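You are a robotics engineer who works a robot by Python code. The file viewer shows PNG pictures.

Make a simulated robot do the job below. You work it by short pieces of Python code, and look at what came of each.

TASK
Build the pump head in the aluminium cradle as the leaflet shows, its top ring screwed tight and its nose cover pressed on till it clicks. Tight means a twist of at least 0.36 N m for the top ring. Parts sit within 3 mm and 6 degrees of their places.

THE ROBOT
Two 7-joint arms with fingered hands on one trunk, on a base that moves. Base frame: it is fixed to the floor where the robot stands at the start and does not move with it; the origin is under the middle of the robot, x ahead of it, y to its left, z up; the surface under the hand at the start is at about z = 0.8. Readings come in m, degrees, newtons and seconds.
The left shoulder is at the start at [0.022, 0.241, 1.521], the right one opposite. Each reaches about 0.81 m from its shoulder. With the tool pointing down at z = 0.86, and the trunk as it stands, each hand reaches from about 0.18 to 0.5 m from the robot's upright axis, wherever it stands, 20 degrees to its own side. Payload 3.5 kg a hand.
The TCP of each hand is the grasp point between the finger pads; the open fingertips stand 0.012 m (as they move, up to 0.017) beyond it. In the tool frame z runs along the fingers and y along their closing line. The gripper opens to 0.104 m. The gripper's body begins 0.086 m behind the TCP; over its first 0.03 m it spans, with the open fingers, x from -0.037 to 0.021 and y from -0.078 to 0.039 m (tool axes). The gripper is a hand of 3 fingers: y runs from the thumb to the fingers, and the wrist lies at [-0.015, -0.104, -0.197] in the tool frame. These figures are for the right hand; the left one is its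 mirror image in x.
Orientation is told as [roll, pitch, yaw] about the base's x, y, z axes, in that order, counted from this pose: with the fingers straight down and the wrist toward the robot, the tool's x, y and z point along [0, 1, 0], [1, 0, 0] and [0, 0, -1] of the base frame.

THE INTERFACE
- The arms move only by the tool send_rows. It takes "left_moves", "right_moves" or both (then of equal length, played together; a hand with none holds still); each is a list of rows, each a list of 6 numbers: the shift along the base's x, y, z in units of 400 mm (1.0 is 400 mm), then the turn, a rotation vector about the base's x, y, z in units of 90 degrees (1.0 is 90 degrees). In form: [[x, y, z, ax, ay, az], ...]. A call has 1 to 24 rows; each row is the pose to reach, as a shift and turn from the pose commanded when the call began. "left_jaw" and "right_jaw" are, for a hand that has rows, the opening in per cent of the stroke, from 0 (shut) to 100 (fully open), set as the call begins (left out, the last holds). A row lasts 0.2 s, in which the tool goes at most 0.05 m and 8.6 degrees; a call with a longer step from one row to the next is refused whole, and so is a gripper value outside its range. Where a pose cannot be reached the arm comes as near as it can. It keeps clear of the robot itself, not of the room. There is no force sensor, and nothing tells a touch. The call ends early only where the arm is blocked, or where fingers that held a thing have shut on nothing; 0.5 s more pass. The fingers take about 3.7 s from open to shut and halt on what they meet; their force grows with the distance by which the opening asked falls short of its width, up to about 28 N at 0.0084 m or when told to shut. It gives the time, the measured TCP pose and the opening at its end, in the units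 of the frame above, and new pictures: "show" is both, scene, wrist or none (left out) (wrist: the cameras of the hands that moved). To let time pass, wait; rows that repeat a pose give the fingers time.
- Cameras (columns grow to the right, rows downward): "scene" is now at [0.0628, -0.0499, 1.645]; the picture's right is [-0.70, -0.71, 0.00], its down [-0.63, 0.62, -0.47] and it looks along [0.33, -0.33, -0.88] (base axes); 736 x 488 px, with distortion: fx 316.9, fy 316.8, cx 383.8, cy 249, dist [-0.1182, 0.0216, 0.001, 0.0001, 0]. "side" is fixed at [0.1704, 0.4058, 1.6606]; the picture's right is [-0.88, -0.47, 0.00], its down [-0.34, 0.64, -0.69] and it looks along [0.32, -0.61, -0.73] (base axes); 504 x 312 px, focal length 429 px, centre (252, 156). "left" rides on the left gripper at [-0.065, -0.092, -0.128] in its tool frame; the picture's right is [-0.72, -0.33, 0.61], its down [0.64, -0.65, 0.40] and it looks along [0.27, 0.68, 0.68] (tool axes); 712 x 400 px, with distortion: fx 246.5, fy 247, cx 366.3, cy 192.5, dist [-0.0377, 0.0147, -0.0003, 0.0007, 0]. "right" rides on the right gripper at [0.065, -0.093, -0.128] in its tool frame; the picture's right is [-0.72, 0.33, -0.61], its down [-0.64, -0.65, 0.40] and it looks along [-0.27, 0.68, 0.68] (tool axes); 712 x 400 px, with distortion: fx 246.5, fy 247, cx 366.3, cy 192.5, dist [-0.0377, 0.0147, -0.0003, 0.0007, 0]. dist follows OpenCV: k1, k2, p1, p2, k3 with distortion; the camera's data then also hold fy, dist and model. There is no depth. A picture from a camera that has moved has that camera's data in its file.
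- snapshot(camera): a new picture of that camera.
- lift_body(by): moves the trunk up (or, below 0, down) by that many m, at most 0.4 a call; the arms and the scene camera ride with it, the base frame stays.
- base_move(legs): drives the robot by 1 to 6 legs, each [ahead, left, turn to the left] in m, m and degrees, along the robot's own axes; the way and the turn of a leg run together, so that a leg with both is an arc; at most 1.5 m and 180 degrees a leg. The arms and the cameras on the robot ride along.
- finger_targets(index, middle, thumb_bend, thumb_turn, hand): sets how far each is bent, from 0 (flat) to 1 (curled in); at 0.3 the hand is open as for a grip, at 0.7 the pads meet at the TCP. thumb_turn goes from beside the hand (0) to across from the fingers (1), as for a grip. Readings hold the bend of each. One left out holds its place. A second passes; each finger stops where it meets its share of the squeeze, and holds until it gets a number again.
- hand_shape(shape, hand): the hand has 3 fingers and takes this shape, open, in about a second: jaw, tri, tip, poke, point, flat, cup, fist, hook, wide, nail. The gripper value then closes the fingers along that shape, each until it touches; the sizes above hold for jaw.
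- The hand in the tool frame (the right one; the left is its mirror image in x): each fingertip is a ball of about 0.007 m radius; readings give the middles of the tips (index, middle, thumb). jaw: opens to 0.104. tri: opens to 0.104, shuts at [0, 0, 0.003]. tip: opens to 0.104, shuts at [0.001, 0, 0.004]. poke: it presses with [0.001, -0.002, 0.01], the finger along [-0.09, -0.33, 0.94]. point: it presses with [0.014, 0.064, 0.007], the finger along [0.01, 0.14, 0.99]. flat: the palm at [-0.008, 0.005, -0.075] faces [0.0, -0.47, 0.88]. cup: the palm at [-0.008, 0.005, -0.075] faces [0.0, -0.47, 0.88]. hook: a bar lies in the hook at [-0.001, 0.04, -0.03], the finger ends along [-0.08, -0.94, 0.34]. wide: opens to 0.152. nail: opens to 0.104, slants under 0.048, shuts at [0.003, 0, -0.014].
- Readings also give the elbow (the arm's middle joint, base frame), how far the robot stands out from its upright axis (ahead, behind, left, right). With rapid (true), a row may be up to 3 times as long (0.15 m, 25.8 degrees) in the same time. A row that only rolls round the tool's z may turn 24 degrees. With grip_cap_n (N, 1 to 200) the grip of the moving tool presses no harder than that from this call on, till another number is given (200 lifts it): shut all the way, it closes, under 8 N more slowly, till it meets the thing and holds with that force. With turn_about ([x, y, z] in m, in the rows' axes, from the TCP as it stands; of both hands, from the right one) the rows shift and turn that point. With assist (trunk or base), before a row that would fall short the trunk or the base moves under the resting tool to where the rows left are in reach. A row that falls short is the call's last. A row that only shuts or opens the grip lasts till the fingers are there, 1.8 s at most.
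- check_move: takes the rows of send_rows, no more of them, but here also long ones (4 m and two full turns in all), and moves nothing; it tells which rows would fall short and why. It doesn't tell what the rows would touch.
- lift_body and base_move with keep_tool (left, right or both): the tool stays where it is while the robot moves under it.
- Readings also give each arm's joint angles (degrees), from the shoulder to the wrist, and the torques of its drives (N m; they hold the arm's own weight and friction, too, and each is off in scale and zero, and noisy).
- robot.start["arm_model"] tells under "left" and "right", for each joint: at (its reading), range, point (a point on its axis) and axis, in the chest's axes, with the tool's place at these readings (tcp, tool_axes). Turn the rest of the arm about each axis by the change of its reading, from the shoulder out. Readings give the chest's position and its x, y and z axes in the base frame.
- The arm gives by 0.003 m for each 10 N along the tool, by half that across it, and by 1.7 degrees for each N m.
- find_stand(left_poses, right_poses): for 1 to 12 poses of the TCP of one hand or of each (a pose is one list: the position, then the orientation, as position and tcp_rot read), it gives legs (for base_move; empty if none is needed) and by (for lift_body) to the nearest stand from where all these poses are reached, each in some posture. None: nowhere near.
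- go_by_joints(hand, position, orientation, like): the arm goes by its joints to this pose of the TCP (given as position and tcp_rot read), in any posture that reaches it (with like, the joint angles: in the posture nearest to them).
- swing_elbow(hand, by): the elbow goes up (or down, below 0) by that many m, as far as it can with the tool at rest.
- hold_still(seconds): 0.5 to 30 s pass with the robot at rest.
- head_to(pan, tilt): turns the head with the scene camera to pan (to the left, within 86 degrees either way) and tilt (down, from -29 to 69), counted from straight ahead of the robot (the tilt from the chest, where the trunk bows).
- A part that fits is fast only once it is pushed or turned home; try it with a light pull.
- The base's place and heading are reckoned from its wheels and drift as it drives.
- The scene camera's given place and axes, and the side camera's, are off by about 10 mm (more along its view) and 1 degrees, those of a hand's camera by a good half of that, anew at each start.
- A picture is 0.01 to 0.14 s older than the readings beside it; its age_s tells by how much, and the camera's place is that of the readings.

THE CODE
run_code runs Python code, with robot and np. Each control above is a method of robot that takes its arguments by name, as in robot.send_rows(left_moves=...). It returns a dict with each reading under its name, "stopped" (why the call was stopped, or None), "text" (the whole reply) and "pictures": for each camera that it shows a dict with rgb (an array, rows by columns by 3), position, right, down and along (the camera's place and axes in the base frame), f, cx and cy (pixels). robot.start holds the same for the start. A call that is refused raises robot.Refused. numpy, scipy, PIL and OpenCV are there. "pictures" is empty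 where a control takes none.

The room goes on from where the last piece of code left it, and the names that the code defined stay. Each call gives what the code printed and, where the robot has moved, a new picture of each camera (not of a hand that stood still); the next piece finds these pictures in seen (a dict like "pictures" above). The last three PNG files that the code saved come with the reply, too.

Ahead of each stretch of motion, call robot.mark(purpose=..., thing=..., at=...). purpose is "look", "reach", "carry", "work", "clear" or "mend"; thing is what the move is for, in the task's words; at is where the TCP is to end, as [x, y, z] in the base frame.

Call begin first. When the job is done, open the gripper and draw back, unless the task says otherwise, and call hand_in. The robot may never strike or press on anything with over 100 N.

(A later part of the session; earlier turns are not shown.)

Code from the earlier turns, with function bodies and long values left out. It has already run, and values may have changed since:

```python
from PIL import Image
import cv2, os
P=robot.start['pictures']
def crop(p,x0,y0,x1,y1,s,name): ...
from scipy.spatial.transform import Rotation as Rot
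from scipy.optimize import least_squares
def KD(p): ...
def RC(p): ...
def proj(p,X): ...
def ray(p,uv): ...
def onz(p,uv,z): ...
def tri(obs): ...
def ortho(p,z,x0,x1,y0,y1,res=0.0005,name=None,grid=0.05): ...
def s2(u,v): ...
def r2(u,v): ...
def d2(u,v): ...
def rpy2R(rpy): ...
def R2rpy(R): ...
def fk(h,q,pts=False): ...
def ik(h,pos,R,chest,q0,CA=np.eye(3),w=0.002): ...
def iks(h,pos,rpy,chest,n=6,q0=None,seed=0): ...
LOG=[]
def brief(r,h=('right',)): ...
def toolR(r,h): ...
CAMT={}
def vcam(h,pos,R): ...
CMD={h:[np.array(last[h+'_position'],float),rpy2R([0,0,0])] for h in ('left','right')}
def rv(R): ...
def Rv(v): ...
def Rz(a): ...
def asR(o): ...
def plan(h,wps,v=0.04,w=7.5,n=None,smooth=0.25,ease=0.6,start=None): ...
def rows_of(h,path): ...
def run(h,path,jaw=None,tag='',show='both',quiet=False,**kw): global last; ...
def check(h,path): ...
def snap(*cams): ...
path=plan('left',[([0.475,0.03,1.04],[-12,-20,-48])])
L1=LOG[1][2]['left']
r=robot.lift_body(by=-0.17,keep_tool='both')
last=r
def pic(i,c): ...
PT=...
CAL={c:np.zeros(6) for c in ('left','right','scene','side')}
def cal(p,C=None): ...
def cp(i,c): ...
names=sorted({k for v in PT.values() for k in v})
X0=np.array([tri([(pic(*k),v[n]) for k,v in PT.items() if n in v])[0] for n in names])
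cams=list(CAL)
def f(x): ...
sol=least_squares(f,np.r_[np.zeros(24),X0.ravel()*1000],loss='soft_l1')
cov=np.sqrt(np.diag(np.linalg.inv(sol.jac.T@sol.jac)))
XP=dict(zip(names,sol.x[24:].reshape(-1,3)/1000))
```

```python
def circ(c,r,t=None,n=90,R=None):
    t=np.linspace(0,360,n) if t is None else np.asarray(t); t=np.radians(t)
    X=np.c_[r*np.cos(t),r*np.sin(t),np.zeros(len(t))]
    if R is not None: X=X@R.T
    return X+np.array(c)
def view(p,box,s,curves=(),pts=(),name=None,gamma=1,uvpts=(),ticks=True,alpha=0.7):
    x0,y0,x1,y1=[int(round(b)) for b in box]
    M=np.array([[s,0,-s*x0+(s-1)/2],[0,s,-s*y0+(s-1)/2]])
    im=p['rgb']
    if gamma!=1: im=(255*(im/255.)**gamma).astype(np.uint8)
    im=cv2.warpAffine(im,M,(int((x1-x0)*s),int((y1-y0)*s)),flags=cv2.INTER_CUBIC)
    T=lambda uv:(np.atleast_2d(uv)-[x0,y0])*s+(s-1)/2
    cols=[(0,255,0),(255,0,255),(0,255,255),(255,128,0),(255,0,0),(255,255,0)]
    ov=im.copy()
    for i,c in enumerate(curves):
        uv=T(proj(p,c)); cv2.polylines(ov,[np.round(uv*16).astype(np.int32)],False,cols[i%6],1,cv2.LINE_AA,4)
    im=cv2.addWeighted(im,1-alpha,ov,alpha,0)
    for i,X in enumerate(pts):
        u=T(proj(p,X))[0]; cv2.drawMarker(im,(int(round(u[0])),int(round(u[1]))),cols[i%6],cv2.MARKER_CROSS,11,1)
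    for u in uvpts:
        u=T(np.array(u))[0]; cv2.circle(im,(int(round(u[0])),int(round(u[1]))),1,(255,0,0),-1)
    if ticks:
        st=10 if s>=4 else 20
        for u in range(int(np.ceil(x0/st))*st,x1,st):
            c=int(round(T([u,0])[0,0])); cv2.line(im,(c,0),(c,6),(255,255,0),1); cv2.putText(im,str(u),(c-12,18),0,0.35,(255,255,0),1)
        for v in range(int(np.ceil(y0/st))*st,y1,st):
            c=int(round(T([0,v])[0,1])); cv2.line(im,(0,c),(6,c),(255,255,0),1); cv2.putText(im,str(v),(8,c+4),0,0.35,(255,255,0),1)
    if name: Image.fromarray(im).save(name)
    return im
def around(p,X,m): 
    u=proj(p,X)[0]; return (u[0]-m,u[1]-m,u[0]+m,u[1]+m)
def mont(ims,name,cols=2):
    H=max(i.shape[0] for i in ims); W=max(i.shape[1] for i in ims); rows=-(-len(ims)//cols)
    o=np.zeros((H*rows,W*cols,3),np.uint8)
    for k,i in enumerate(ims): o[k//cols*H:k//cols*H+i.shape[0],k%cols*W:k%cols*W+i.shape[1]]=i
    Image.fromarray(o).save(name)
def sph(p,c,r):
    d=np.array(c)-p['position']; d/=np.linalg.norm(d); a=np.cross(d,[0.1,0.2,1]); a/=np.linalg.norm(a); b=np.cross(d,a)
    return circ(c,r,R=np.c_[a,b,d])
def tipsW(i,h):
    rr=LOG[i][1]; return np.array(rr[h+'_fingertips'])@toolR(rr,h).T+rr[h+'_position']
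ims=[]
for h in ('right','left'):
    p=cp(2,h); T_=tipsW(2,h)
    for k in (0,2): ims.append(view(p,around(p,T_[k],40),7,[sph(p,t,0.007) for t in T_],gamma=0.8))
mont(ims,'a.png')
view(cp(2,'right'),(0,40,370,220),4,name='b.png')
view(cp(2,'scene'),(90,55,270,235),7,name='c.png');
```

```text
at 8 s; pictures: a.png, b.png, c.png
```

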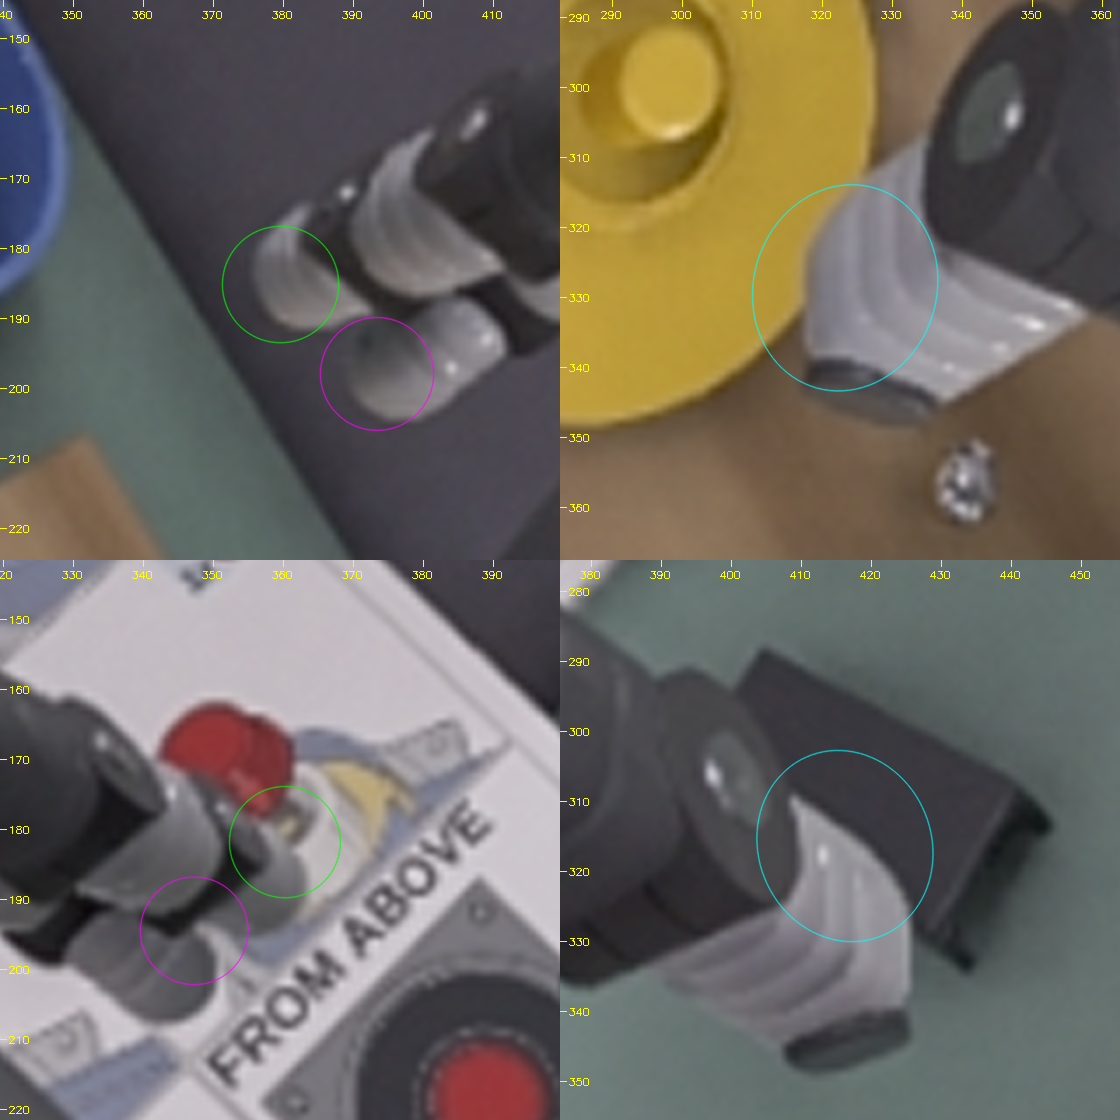

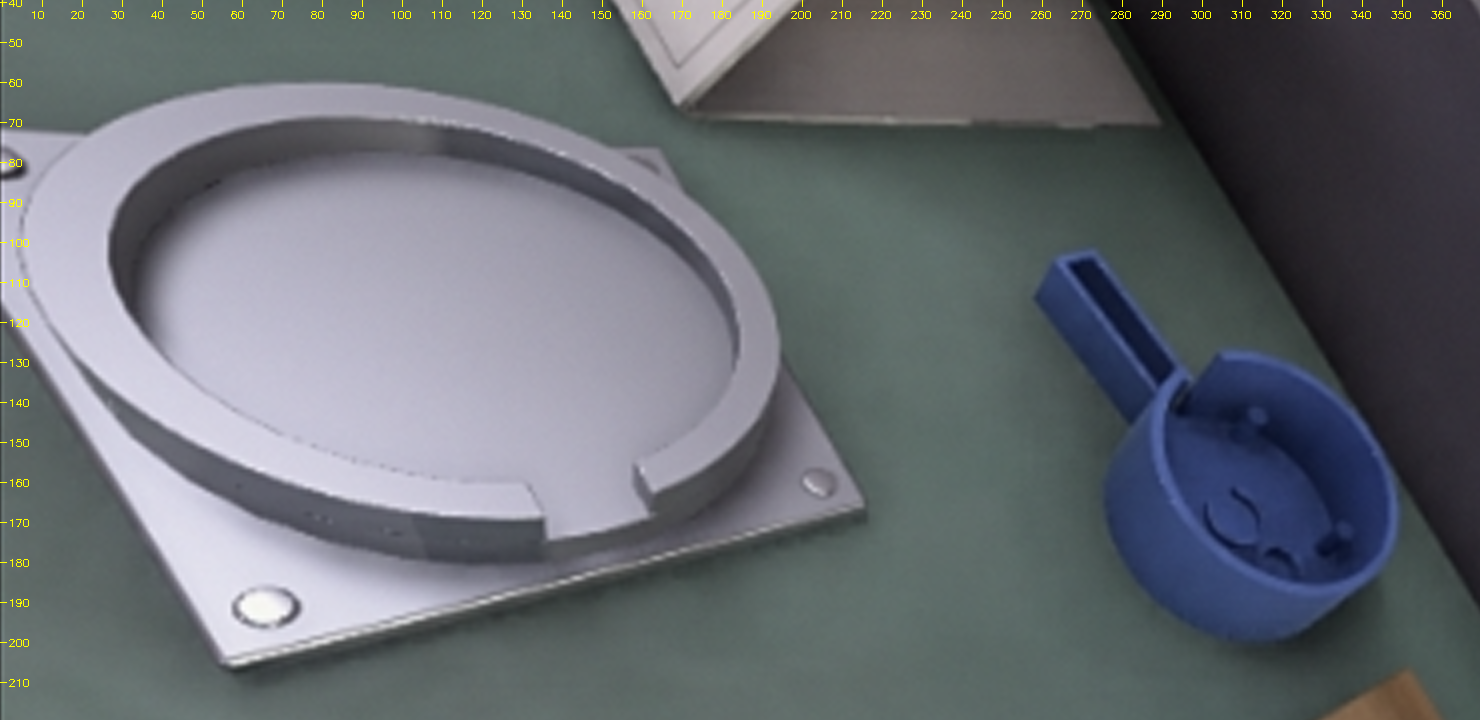

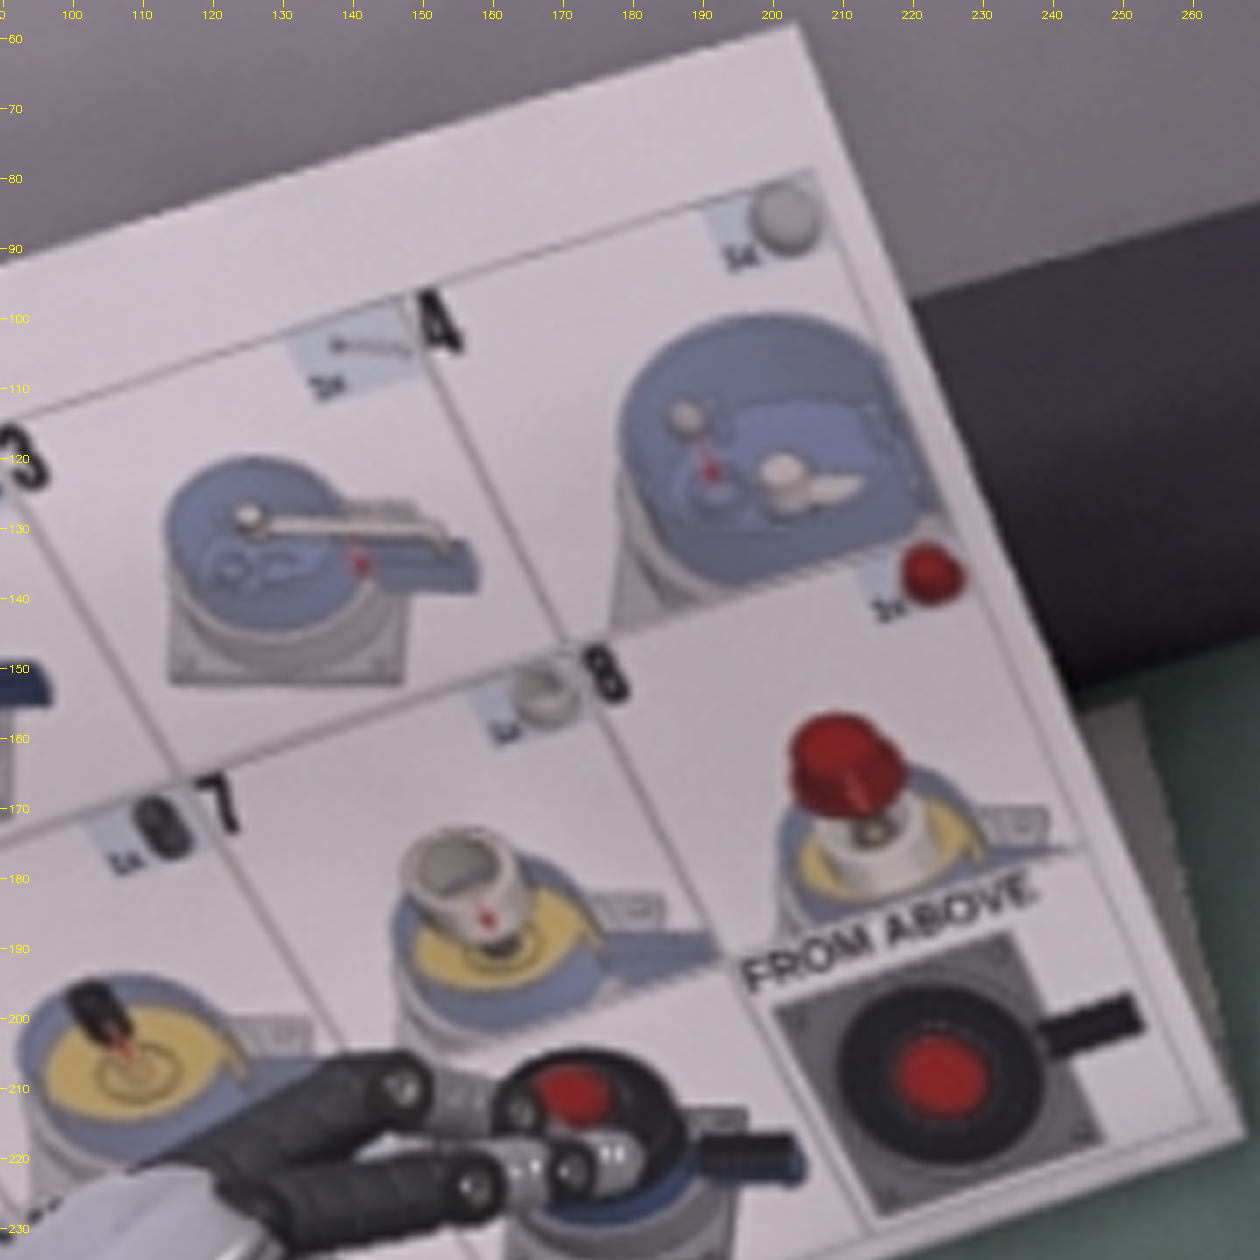

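```python
from scipy.ndimage import map_coordinates, gaussian_filter
TIPOBS={'right':[([0.0063,0.0571,0.0029],(384.3,183.3),0.7),([-0.0113,0.0587,0.004],(397.5,196.5),0.7),([-0.0002,-0.0584,0.002],(331,330),3)],
        'left':[([-0.0062,0.058,0.0028],(355.3,187),0.7),([0.0115,0.0595,0.0047],(342.5,199.5),0.7),([-0.0003,-0.059,0.0018],(412,333),3)]}
NOM={'right':np.array([0.065,-0.0925,-0.128]),'left':np.array([-0.065,-0.0925,-0.128])}
M={}; PRI={}; CUR={}; OBS=[]
for c in CAL:
    s=1 if c in('scene','side') else 0.55
    for j in range(6): M['%s%d'%(c,j)]=CAL[c][j] if s==1 else 0.; PRI['%s%d'%(c,j)]=(0,s*[7,7,10,.7,.7,.7][j])
USE_TCP=False
def base_pic(k):
    p=pic(*k)
    if USE_TCP and k[1] in('left','right'):
        h=k[1]; rr=LOG[k[0]][1]; R=toolR(rr,h); Mx=CAMT[h][1]@R.T
        p['position']=np.array(rr[h+'_position'])+R@NOM[h]; p['right'],p['down'],p['along']=Mx
    return p
def camof(k,M_=None):
    m=M if M_ is None else M_; c=k[1]
    d=np.array([m['%s%d'%(c,j)]+m.get('n%d%s%d'%(k[0],c,j),0) for j in range(6)])
    return cal(base_pic(k),{c:d})
def cp(i,c): return camof((i,c))
def addpt(k,name,uv,sig=0.5):
    OBS.append(dict(k=k,type='pt',name=name,uv=np.array([uv],float),sig=sig))
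def PTF(n): return lambda m,t=None: np.array([[m[n+'_x'],m[n+'_y'],m[n+'_z']]])/1000
for n in XP:
    if n=='D': continue
    M[n+'_x'],M[n+'_y'],M[n+'_z']=XP[n]*1000; CUR[n]=PTF(n)
    for k,v in PT.items():
        if n in v: addpt(k,n,v[n],0.7)
def nearest_t(p,name,uv,tr):
    ts=np.linspace(tr[0],tr[1],1441); U=proj(p,CUR[name](M,ts))
    j=np.argmin(((U[None]-uv[:,None])**2).sum(2),1); return ts[j]
def normals(p,name,t):
    a=proj(p,CUR[name](M,t-1e-3)); b=proj(p,CUR[name](M,t+1e-3)); d=b-a; d/=np.linalg.norm(d,axis=1)[:,None]
    return np.c_[-d[:,1],d[:,0]]
TR={}
def addman(k,name,uvs,sig=0.4):
    OBS.append(dict(k=k,type='man',name=name,uv=np.array(uvs,float),sig=sig))
def addedge(k,name,tr,w=1.5,step=2.5,thr=3,sig=0.5,chan=None):
    o=dict(k=k,type='edge',name=name,tr=tr,w=w,step=step,thr=thr,sig=sig,chan=chan); findedge(o); OBS.append(o); return o
def findedge(o):
    p=camof(o['k']); ts=np.linspace(o['tr'][0],o['tr'][1],400); U=proj(p,CUR[o['name']](M,ts))
    L=np.r_[0,np.cumsum(np.linalg.norm(np.diff(U,axis=0),axis=1))]
    t=np.interp(np.linspace(0,L[-1],max(2,min(80,int(L[-1]/o['step'])+1))),L,ts); U=proj(p,CUR[o['name']](M,t)); N=normals(p,o['name'],t)
    s=np.arange(-o['w']-0.6,o['w']+0.61,0.1); G=U[:,None]+N[:,None]*s[None,:,None]
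    im=p['rgb'].astype(np.float32)
    V=np.stack([map_coordinates(im[...,c],[G[...,1],G[...,0]],order=3,mode='nearest',prefilter=False) for c in range(3)],-1)
    D=V[:,12:]-V[:,:-12]; sc=s[6:-6]
    g=np.linalg.norm(D,axis=2) if o['chan'] is None else np.maximum(D@np.array(o['chan'],float),0)
    j=g.argmax(1); ok=(j>0)&(j<len(sc)-1)&(g.max(1)>o['thr'])
    H,W=im.shape[:2]; ok&=(U[:,0]>3)&(U[:,0]<W-4)&(U[:,1]>3)&(U[:,1]<H-4)
    o['uv']=(U+N*sc[j][:,None])[ok]; o['t']=t[ok]
def tipres(m,h):
    d=np.array([m['%s%d'%(h,j)] for j in range(6)])
    p={k:P[h][k] for k in ('f','fy','cx','cy','dist')}; p.update(position=NOM[h],cam=h); p['right'],p['down'],p['along']=CAMT[h][1]
    p=cal(p,{h:d}); return np.concatenate([(proj(p,X)[0]-uv)/s for X,uv,s in TIPOBS[h]])
def fit(free,obs=None,iters=2,refind=True,verbose=True):
    obs=OBS if obs is None else obs; free=list(free)
    tips=[h for h in('left','right') if h+'0' in free]
    for it in range(iters):
        for o in obs:
            p=camof(o['k'])
            if o['type']=='edge' and refind and it: findedge(o)
            if o['type']=='man': o['t']=nearest_t(p,o['name'],o['uv'],TR.get(o['name'],(0,360)))
            if o['type']!='pt' and len(o['uv']): o['n']=normals(p,o['name'],o['t'])
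        ob=[o for o in obs if len(o['uv'])]
        class Spy(dict):
            def __getitem__(s,k): s.u.add(k); return dict.__getitem__(s,k)
            def get(s,k,d=None): s.u.add(k); return dict.get(s,k,d)
        def ro(o,m,cache):
            if o['k'] not in cache: cache[o['k']]=camof(o['k'],m)
            p=cache[o['k']]
            if o['type']=='pt': return ((proj(p,CUR[o['name']](m))-o['uv'])/o['sig']).ravel()
            return ((proj(p,CUR[o['name']](m,o['t']))-o['uv'])*o['n']).sum(1)/o['sig']
        dep=[]
        for o in ob:
            sp=Spy(M); sp.u=set(); ro(o,sp,{}); dep.append(sp.u)
        pr=[k for k in free if k in PRI]
        def extra(m): return [np.array([(m[k]-PRI[k][0])/PRI[k][1] for k in pr])]+[tipres(m,h) for h in tips]
        for gn in range(5):
            ca={}; r0=[ro(o,M,ca) for o in ob]; e0=extra(M); off=np.r_[0,np.cumsum([len(a) for a in r0])]
            r=np.concatenate(r0+e0); J=np.zeros((len(r),len(free)))
            for j,k in enumerate(free):
                m=dict(M); m[k]+=1e-3; ca={}
                for i,o in enumerate(ob):
                    if k in dep[i]: J[off[i]:off[i+1],j]=(ro(o,m,ca)-r0[i])/1e-3
                J[off[-1]:,j]=(np.concatenate(extra(m))-r[off[-1]:])/1e-3
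            dx=np.zeros(len(free))
            for _ in range(6):
                rl=r+J@dx; w=1/np.sqrt(1+rl**2) if (gn==0 and it==0) else 1/(1+(rl/1.2)**2); w[off[-1]:]=1
                H=J.T@(J*w[:,None])+1e-6*np.eye(len(free)); dx=-np.linalg.solve(H,J.T@(w*r))
            for k,d in zip(free,dx): M[k]+=d
            if np.abs(dx).max()<0.02: break
    sd=np.sqrt(np.diag(np.linalg.inv(H)))
    if verbose:
        print(' '.join('%s=%.2f(%.2f)'%(k,M[k],s) for k,s in zip(free,sd) if verbose==2 or not(k[0]=='n' and k[1].isdigit())))
        ca={}; print(' | '.join('%d%s:%s n%d %.2f/%.2f'%(o['k'][0],o['k'][1][:2],o['name'],len(o['uv']),np.median(ro(o,M,ca))*o['sig'],np.median(np.abs(ro(o,M,ca)))*o['sig']) for o in ob if o['type']!='pt'))
def noisekeys(ks):
    out=[]
    for k in ks:
        if k[1]=='side': continue
        for j in range(6):
            n='n%d%s%d'%(k[0],k[1],j); M.setdefault(n,0.); PRI[n]=(0,(0.6 if j<3 else 0.1)*(2 if k[1]=='scene' else 1)); out.append(n)
    return out
CALK=['%s%d'%(c,j) for c in CAL for j in range(6)]
PTK=[n+s for n in XP if n!='D' for s in('_x','_y','_z')]
fit(CALK+PTK+noisekeys(PT),iters=1)
def C_(x,y,z,r): return lambda m,t: circ([m[x]/1000,m[y]/1000,m[z]/1000],m[r]/1000,t)
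def loc(m,x,y,a,pts):
    pts=np.array(pts,float); return (pts@Rz(m[a]).T+[m[x],m[y],0])/1000
def seg(a,b,t): return np.array(a,float)+(np.array(b,float)-np.array(a,float))*np.asarray(t)[:,None]
def addline(name,fn): CUR[name]=lambda m,t: seg(*fn(m),t); TR[name]=(-0.3,1.3)
M.update(cx=430,cy=-186,ca=-112.6,cz=820,cri=51,cro=61,cfz=812,cpz=803,cph=65,tz=799, bx=558,by=-347,bz=850,bro=50,bri=47,ba=77)
CUR['cin']=C_('cx','cy','cz','cri'); CUR['cout']=C_('cx','cy','cz','cro'); CUR['cfl']=C_('cx','cy','cfz','cri'); CUR['cbot']=C_('cx','cy','cpz','cro')
CUR['bout']=C_('bx','by','bz','bro'); CUR['bin']=C_('bx','by','bz','bri'); CUR['bbot']=C_('bx','by','tz','bro')
ims=[]
for k,mg in [((0,'right'),100),((0,'left'),66),((1,'left'),80),((2,'left'),80),((2,'scene'),50),((0,'side'),50)]:
    p=camof(k); ims.append(view(p,around(p,[0.43,-0.186,0.81],mg),250/mg))
mont(ims,'a.png',3)
ims=[]
for k,mg in [((0,'right'),50),((2,'right'),62),((0,'left'),62),((1,'left'),41),((2,'left'),41),((2,'scene'),41)]:
    p=camof(k); ims.append(view(p,around(p,[0.56,-0.325,0.825],mg),250/mg,gamma=0.7))
mont(ims,'b.png',3)
```

```text
left0=-2.35(0.90) left1=-2.56(1.04) left2=-3.18(1.57) left3=-0.17(0.25) left4=-0.08(0.20) left5=-0.27(0.19) right0=-3.44(0.99) right1=1.21(0.97) right2=1.92(1.44) right3=-0.16(0.25) right4=0.08(0.24) right5=0.68(0.17) scene0=1.22(3.93) scene1=2.37(4.09) scene2=27.52(2.82) scene3=0.14(0.32) scene4=-0.52(0.31) scene5=-0.32(0.25) side0=0.48(5.35) side1=-4.60(5.19) side2=11.58(4.77) side3=-0.05(0.27) side4=-0.07(0.28) side5=-0.19(0.28) A_x=553.35(2.47) A_y=-449.88(1.93) A_z=806.58(3.01) B_x=262.46(1.21) B_y=-326.41(1.01) B_z=807.44(2.04) C_x=436.34(3.08) C_y=-718.64(6.68) C_z=811.83(6.03) ball_x=361.84(1.44) ball_y=-519.45(2.03) ball_z=819.78(2.66) fl_x=510.62(1.29) fl_y=-155.40(1.05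) fl_z=807.00(1.62) fr_x=463.31(1.60) fr_y=-272.06(0.99) fr_z=802.66(2.47) lc_x=530.60(1.30) lc_y=-144.21(1.06) lc_z=804.53(1.64) nl_x=394.99(1.19) nl_y=-106.27(0.96) nl_z=806.34(1.49) nr_x=344.82(1.12) nr_y=-223.33(0.89) nr_z=808.93(1.54) red_x=578.69(1.46) red_y=-86.95(1.15) red_z=842.42(1.61) s1_x=268.81(1.21) s1_y=-340.12(1.01) s1_z=811.40(2.03) s2_x=433.15(3.81) s2_y=-708.80(9.28) s2_z=807.20(8.68)
at 8 s; pictures: a.png, b.png
```

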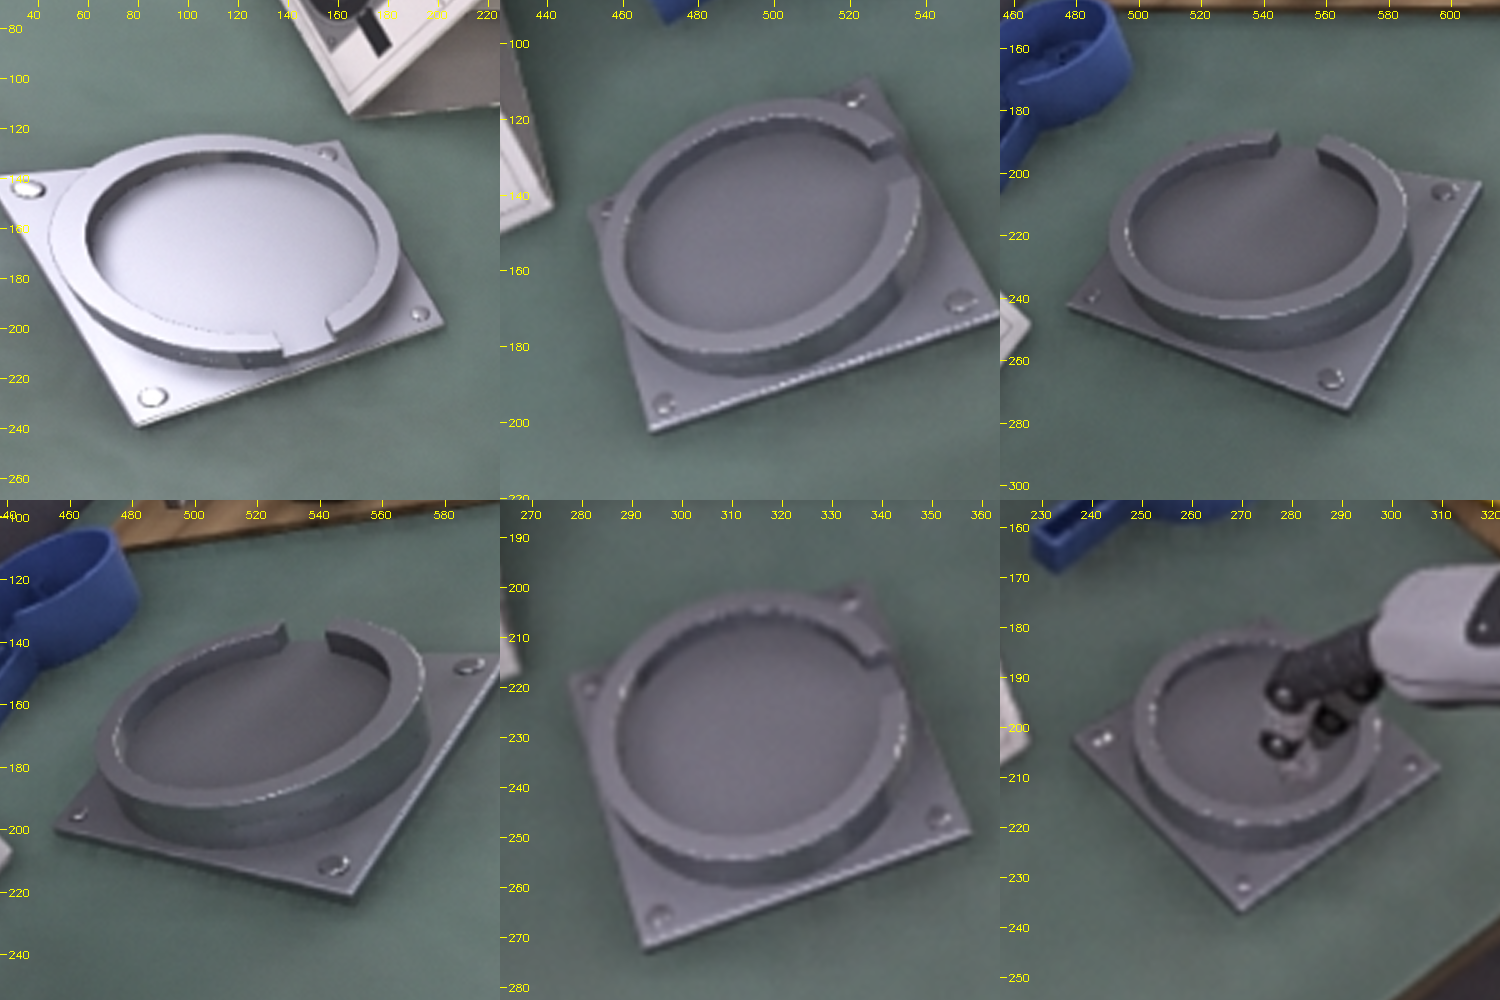

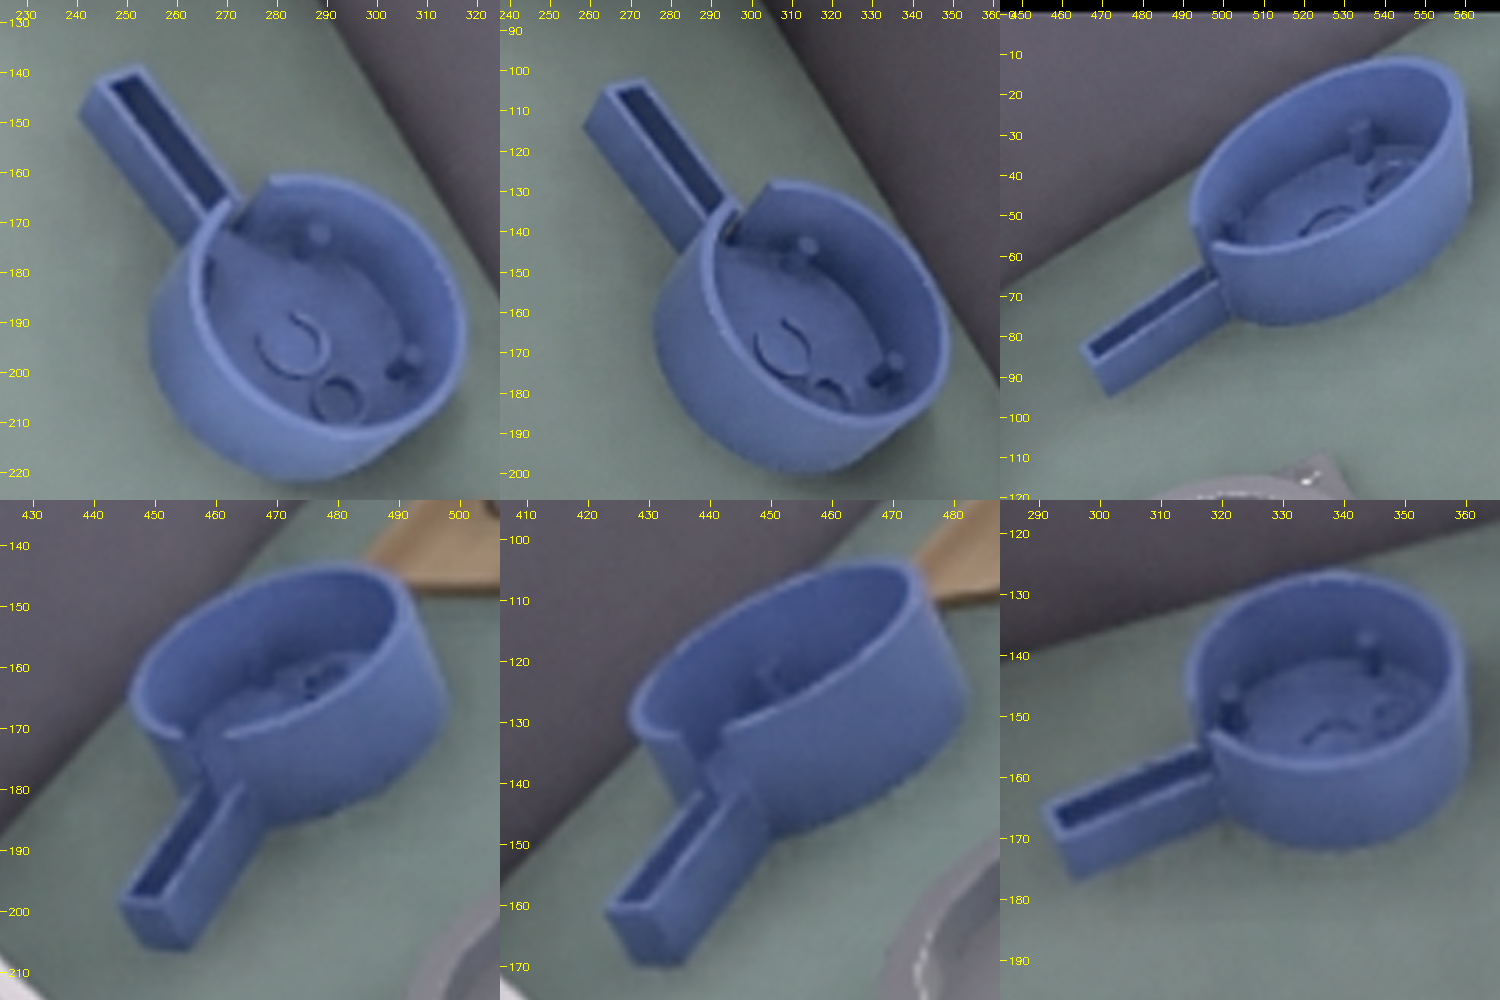

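```python
PAN={}
def multi(name,items,cols=3,size=500,curves=(),pts=(),gamma=1,edges=False,save=True,alpha=0.6):
    ims=[]; pan=[]
    for k,X,mg in items:
        p=camof(k); b=around(p,X,mg) if len(X)==3 else (X[0]-mg,X[1]-mg,X[0]+mg,X[1]+mg); s=size/2/mg
        uv=[u for o in OBS if o['k']==k for u in o['uv']] if edges else ()
        im=view(p,b,s,curves,pts,gamma=gamma,uvpts=uv,alpha=alpha); o=np.zeros((size,size,3),np.uint8); hh,ww=min(size,im.shape[0]),min(size,im.shape[1]); o[:hh,:ww]=im[:hh,:ww]
        cv2.putText(o,'%d %s'%k,(size-80,size-8),0,0.45,(255,255,255),1)
        ims.append(o); pan.append((k,int(round(b[0])),int(round(b[1])),s))
    PAN[name]=(pan,cols,size)
    if save: mont(ims,name+'.png',cols)
def pk(name,*uv):
    pan,cols,size=PAN[name]; out=[]
    for u,v in uv:
        k,x0,y0,s=pan[int(v//size)*cols+int(u//size)]; out.append(((u%size-(s-1)/2)/s+x0,(v%size-(s-1)/2)/s+y0))
    return k,out
multi('a',[(k,[0.43,-0.186,0.81],mg) for k,mg in [((0,'right'),100),((0,'left'),66),((1,'left'),80),((2,'left'),80),((2,'scene'),50),((0,'side'),50)]],save=False)
multi('b',[(k,[0.56,-0.325,0.825],mg) for k,mg in [((0,'right'),50),((2,'right'),62),((0,'left'),62),((1,'left'),41),((2,'left'),41),((2,'scene'),41)]],save=False)
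PAN['r2']=([((2,'right'),0,40,4)],1,2000)
def P_(pn,name,*uvs,sig=0.4):
    for uv in uvs:
        k,u=pk(pn,uv); addpt(k,name,u[0],sig)
def E_(pn,name,*uvs,sig=0.4):
    d={}
    for uv in uvs:
        k,u=pk(pn,uv); d.setdefault(k,[]).append(u[0])
    for k,u in d.items(): addman(k,name,u,sig)
OBS[:]=[o for o in OBS if o['name'] not in('nl','nr','fr','fl') or o['k']==(0,'scene')]
cl=lambda m,pts: loc(m,'cx','cy','ca',pts)
bl=lambda m,pts: loc(m,'bx','by','ba',pts)
M.update(cs=57,csz=807,cpz=805,cz=822,cfz=814,cnw=10,tz=802,bz=852,nL=108,nW=9,nZ=825)
for n,(a,b) in dict(fr=(1,1),nr=(1,-1),nl=(-1,-1),fl=(-1,1)).items():
    CUR[n]=lambda m,t=None,a=a,b=b: cl(m,[[a*m['cph'],b*m['cph'],m['cpz']]])
    CUR['s'+n]=lambda m,t=None,a=a,b=b: cl(m,[[a*m['cs'],b*m['cs'],m['csz']]])
for n,(rr_,b) in dict(kif=('cri',1),kin=('cri',-1),kof=('cro',1),kon=('cro',-1)).items():
    CUR[n]=lambda m,t=None,rr_=rr_,b=b: cl(m,[[np.sqrt(m[rr_]**2-m['cnw']**2),b*m['cnw'],m['cz']]])
CUR['ntf']=lambda m,t=None: bl(m,[[m['nL'],-m['nW'],m['nZ']]]); CUR['ntn']=lambda m,t=None: bl(m,[[m['nL'],m['nW'],m['nZ']]])
CUR['nbn']=lambda m,t=None: bl(m,[[m['nL'],m['nW'],m['tz']]])
P_('a','nr',(137,425),(1481,183),(972,831),(1441,766)); P_('a','fr',(444,322),(868,77)); P_('a','fl',(339,141),(587,211),(1067,304),(55,827),(568,675),(1071,738)); P_('a','nl',(652,431),(1348,407),(353,894),(645,948),(1243,910))
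P_('a','snl',(28,189),(666,405),(1331,379),(333,865),(660,917),(1243,886)); P_('a','snr',(152,397),(960,300),(1444,191),(470,666),(938,818),(1411,766)); P_('a','sfr',(421,314),(853,99),(850,603)); P_('a','sfl',(328,153),(1093,296),(79,814),(592,688))
P_('r2','nr',(228,662)); P_('r2','fr',(866,506)); P_('r2','fl',(658,148)); P_('r2','snr',(266,607)); P_('r2','sfr',(819,483))
P_('r2','kin',(528,483)); P_('r2','kon',(544,516)); P_('r2','kif',(639,461)); P_('r2','kof',(657,493))
P_('a','kin',(275,334),(889,178),(1318,146),(326,634)); P_('a','kon',(283,351)); P_('a','kif',(328,318),(866,143),(1276,139),(281,630)); P_('a','kof',(337,335),(893,139))
E_('a','cin',(86,238),(130,170),(210,151),(320,183),(377,250),(622,260),(700,137),(780,114),(850,128),(1127,230),(1200,158),(1360,170),(1378,205),(1250,302),(121,748),(200,662),(370,648),(389,680),(200,791),(615,730),(680,628),(760,610),(830,628))
E_('r2','cin',(109,250),(170,160),(330,116),(520,141),(680,230),(738,335))
E_('a','cout',(130,152),(215,135),(360,191),(398,252),(150,343),(230,356),(660,153),(780,98),(602,262),(715,352),(920,198),(1109,238),(1170,157),(1370,155),(1406,210),(1250,317),(97,750),(170,663),(380,626),(423,680),(200,807),(596,730),(750,591),(740,858),(905,730))
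E_('r2','cout',(20,240),(150,108),(320,83),(520,110),(779,335),(250,478),(450,517))
E_('b','bout',(320,175),(420,218),(466,320),(440,405),(350,440),(230,373),(190,275),(830,189),(915,256),(949,340),(920,408),(855,424),(750,372),(700,270),(1192,190),(1260,110),(1400,58),(1465,100),(1400,198),(1280,252),(130,695),(200,618),(340,564),(408,605),(330,700),(628,715),(720,622),(870,562),(920,592),(830,688),(1185,680),(1240,596),(1340,570),(1440,608),(1463,665),(1310,769))
E_('b','bbot',(152,350),(210,440),(300,481),(658,360),(720,440),(810,474),(1280,325),(1370,295),(1450,222),(300,824),(380,786),(435,735),(800,830),(880,788),(950,725),(1260,836),(1340,851),(1420,824))
E_('b','bin',(320,186),(410,228),(452,320),(350,426),(240,363),(203,275),(830,200),(938,340),(855,413),(712,270),(1400,70),(1450,100),(1280,241),(340,575),(395,605),(145,695),(1340,581),(1450,665),(1310,758),(1199,680))
P_('b','ntf',(141,64),(645,78),(1079,346),(117,899),(604,905),(1041,805)); P_('b','ntn',(97,78),(604,86),(1095,362),(163,903),(652,908),(1058,834)); P_('b','nbn',(78,112),(583,124),(1110,397),(188,951),(683,967),(1075,882))
CRK='cx cy ca cz cri cro cpz cph cs csz cnw'.split(); BK='bx by bz bro bri ba tz nL nW nZ'.split()
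PTK=[n+s for n in('A','B','C','s1','s2','ball','lc','red') for s in('_x','_y','_z')]
M0=dict(M)
for USE_TCP in (True,False):
    M.update(M0); print(USE_TCP); fit(CALK+CRK+BK+PTK+noisekeys(PT),iters=3,verbose=2)
```

```text
True
left0=-1.23(0.72) left1=-1.46(0.76) left2=-4.11(1.32) left3=-0.44(0.17) left4=0.17(0.14) left5=-0.70(0.13) right0=-5.28(0.72) right1=1.25(0.67) right2=0.34(1.16) right3=-0.22(0.16) right4=-0.41(0.16) right5=0.52(0.13) scene0=-0.17(3.01) scene1=1.25(2.86) scene2=29.41(2.28) scene3=0.25(0.24) scene4=-0.64(0.25) scene5=-0.42(0.22) side0=-0.14(5.04) side1=-4.34(4.89) side2=13.03(4.26) side3=-0.06(0.26) side4=-0.11(0.27) side5=-0.33(0.25) cx=428.98(0.87) cy=-189.70(0.60) ca=-112.94(0.17) cz=829.80(1.01) cri=50.66(0.15) cro=59.65(0.17) cpz=805.34(1.08) cph=63.73(0.17) cs=54.81(0.16) csz=807.17(1.07) cnw=10.88(0.14) bx=555.67(1.09) by=-359.47(0.83) bz=842.12(1.21) bro=49.91(0.22) bri=44.96(0.25) ba=75.15(0.28) tz=801.21(1.30) nL=110.08(0.38) nW=9.21(0.26) nZ=823.66(1.22) A_x=554.25(2.15) A_y=-451.54(1.80) A_z=804.29(2.60) B_x=262.13(0.97) B_y=-326.72(0.88) B_z=803.72(1.61) C_x=434.83(2.91) C_y=-719.91(6.66) C_z=812.11(5.95) s1_x=268.47(0.97) s1_y=-340.53(0.91) s1_z=807.90(1.53) s2_x=431.83(3.59) s2_y=-710.33(9.04) s2_z=807.76(8.20) ball_x=361.59(1.21) ball_y=-521.92(1.68) ball_z=816.21(2.04) lc_x=531.54(1.14) lc_y=-144.82(0.87) lc_z=803.10(1.36) red_x=579.68(1.29) red_y=-87.55(0.98) red_z=841.36(1.33) n0right0=-0.12(0.51) n0right1=0.14(0.52) n0right2=0.42(0.48) n0right3=0.04(0.08) n0right4=-0.02(0.08) n0right5=0.07(0.08) n2right0=0.38(0.48) n2right1=-0.19(0.51) n2right2=-0.56(0.48) n2right3=-0.06(0.08) n2right4=-0.05(0.08) n2right5=-0.04(0.08) n0left0=0.35(0.54) n0left1=0.10(0.54) n0left2=0.02(0.53) n0left3=0.03(0.08) n0left4=-0.05(0.08) n0left5=0.01(0.08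) n1left0=-0.03(0.51) n1left1=-0.21(0.52) n1left2=0.26(0.50) n1left3=-0.05(0.07) n1left4=0.03(0.07) n1left5=-0.03(0.08) n2left0=-0.26(0.49) n2left1=0.39(0.52) n2left2=-0.45(0.50) n2left3=0.02(0.08) n2left4=0.02(0.07) n2left5=-0.03(0.08) n2scene0=0.00(1.15) n2scene1=0.01(1.14) n2scene2=0.45(1.15) n2scene3=0.01(0.15) n2scene4=-0.05(0.15) n2scene5=-0.00(0.16) n0scene0=-0.01(1.16) n0scene1=0.02(1.16) n0scene2=-0.03(1.15) n0scene3=0.01(0.15) n0scene4=0.00(0.15) n0scene5=-0.03(0.17)
0ri:cin n5 0.10/0.69 | 0le:cin n4 -0.77/0.77 | 1le:cin n5 -0.23/0.33 | 2le:cin n5 1.21/1.21 | 2sc:cin n4 -0.07/0.26 | 2ri:cin n6 0.22/0.29 | 0ri:cout n6 0.11/1.14 | 0le:cout n5 -0.28/0.29 | 1le:cout n5 0.26/0.26 | 2le:cout n5 0.14/0.36 | 2sc:cout n4 0.25/0.32 | 2ri:cout n7 -0.17/0.17 | 0ri:bout n7 0.10/0.17 | 2ri:bout n7 0.13/0.32 | 0le:bout n6 -0.19/0.19 | 1le:bout n5 0.32/0.32 | 2le:bout n5 0.05/0.24 | 2sc:bout n6 -0.12/0.18 | 0ri:bbot n3 0.30/0.39 | 2ri:bbot n3 -0.37/0.37 | 0le:bbot n3 1.21/1.21 | 1le:bbot n3 0.14/0.30 | 2le:bbot n3 0.94/0.94 | 2sc:bbot n3 -0.23/0.23 | 0ri:bin n6 -0.15/0.41 | 2ri:bin n4 0.10/0.21 | 0le:bin n3 0.29/0.55 | 1le:bin n3 0.17/0.17 | 2sc:bin n4 -0.04/0.13
False
left0=-1.13(0.72) left1=-2.20(0.76) left2=-4.15(1.32) left3=-0.27(0.17) left4=0.20(0.14) left5=-0.59(0.13) right0=-5.02(0.72) right1=1.70(0.67) right2=0.58(1.16) right3=-0.32(0.16) right4=-0.35(0.16) right5=0.60(0.13) scene0=-0.28(3.02) scene1=0.57(2.86) scene2=29.21(2.28) scene3=0.26(0.24) scene4=-0.57(0.25) scene5=-0.36(0.22) side0=-0.25(5.06) side1=-4.34(4.91) side2=12.73(4.27) side3=-0.08(0.26) side4=-0.07(0.27) side5=-0.28(0.25) cx=429.59(0.87) cy=-189.05(0.60) ca=-112.88(0.17) cz=830.78(1.02) cri=50.64(0.15) cro=59.63(0.17) cpz=806.30(1.08) cph=63.67(0.18) cs=54.79(0.16) csz=808.14(1.07) cnw=10.89(0.14) bx=556.44(1.08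) by=-358.51(0.83) bz=843.03(1.21) bro=49.88(0.22) bri=44.93(0.25) ba=75.20(0.28) tz=802.07(1.30) nL=110.04(0.38) nW=9.20(0.26) nZ=824.53(1.22) A_x=555.24(2.17) A_y=-450.42(1.79) A_z=805.04(2.59) B_x=262.94(0.97) B_y=-326.17(0.87) B_z=804.85(1.62) C_x=435.26(2.93) C_y=-716.02(6.66) C_z=815.70(5.99) s1_x=269.27(0.98) s1_y=-339.94(0.91) s1_z=808.67(1.53) s2_x=431.52(3.52) s2_y=-704.99(8.83) s2_z=812.83(8.01) ball_x=362.69(1.21) ball_y=-521.33(1.69) ball_z=816.95(2.04) lc_x=532.07(1.14) lc_y=-144.09(0.87) lc_z=804.10(1.36) red_x=580.00(1.29) red_y=-86.78(0.97) red_z=842.43(1.33) n0right0=-0.02(0.51) n0right1=0.09(0.52) n0right2=-0.18(0.48) n0right3=0.07(0.08) n0right4=0.00(0.08) n0right5=0.03(0.08) n2right0=0.29(0.48) n2right1=0.04(0.51) n2right2=0.04(0.48) n2right3=-0.09(0.08) n2right4=-0.06(0.08) n2right5=0.01(0.08) n0left0=-0.06(0.54) n0left1=-0.20(0.54) n0left2=0.14(0.53) n0left3=-0.05(0.08) n0left4=0.02(0.08) n0left5=0.03(0.08) n1left0=0.20(0.51) n1left1=0.44(0.52) n1left2=0.03(0.50) n1left3=0.06(0.07) n1left4=-0.03(0.07) n1left5=-0.10(0.08) n2left0=-0.14(0.49) n2left1=-0.13(0.52) n2left2=-0.34(0.50) n2left3=-0.01(0.08) n2left4=0.02(0.07) n2left5=0.03(0.08) n2scene0=-0.02(1.15) n2scene1=0.01(1.14) n2scene2=0.39(1.15) n2scene3=0.01(0.15) n2scene4=-0.05(0.15) n2scene5=-0.00(0.16) n0scene0=0.02(1.16) n0scene1=0.01(1.16) n0scene2=0.03(1.15) n0scene3=0.01(0.15) n0scene4=-0.00(0.15) n0scene5=-0.03(0.17)
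0ri:cin n5 0.15/0.70 | 0le:cin n4 -0.68/0.68 | 1le:cin n5 -0.24/0.32 | 2le:cin n5 1.19/1.19 | 2sc:cin n4 -0.06/0.26 | 2ri:cin n6 0.21/0.28 | 0ri:cout n6 0.15/1.18 | 0le:cout n5 -0.19/0.28 | 1le:cout n5 0.29/0.29 | 2le:cout n5 0.14/0.31 | 2sc:cout n4 0.25/0.32 | 2ri:cout n7 -0.17/0.17 | 0ri:bout n7 0.14/0.18 | 2ri:bout n7 0.04/0.28 | 0le:bout n6 -0.16/0.16 | 1le:bout n5 0.31/0.31 | 2le:bout n5 -0.03/0.19 | 2sc:bout n6 -0.12/0.17 | 0ri:bbot n3 0.27/0.39 | 2ri:bbot n3 -0.39/0.39 | 0le:bbot n3 1.25/1.25 | 1le:bbot n3 0.12/0.29 | 2le:bbot n3 1.01/1.01 | 2sc:bbot n3 -0.22/0.22 | 0ri:bin n6 -0.14/0.39 | 2ri:bin n4 0.10/0.17 | 0le:bin n3 0.39/0.50 | 1le:bin n3 0.24/0.24 | 2sc:bin n4 -0.03/0.13
at 8 s; pictures: none, as the robot has not moved
```

```python
T360=np.linspace(0,360,121)
def cv(*ns): return [CUR[n](M,T360 if n not in TR else np.linspace(0,1,10)) for n in ns]
def pv(*ns): return [CUR[n](M)[0] for n in ns]
multi('c',[(k,[0.43,-0.186,0.81],mg) for k,mg in [((0,'right'),100),((0,'left'),62.5),((1,'left'),83),((2,'left'),83),((2,'scene'),50),((2,'right'),125)]],curves=cv('cin','cout','cbot'),pts=pv('nr','fr','fl','nl','snr','snl'),edges=True)
multi('d',[(k,[0.56,-0.325,0.825],mg) for k,mg in [((0,'right'),50),((2,'right'),62),((0,'left'),62),((1,'left'),41),((2,'left'),41),((2,'scene'),41)]],curves=cv('bin','bout','bbot'),edges=True,gamma=0.7)
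```

```text
at 8 s; pictures: c.png, d.png
```

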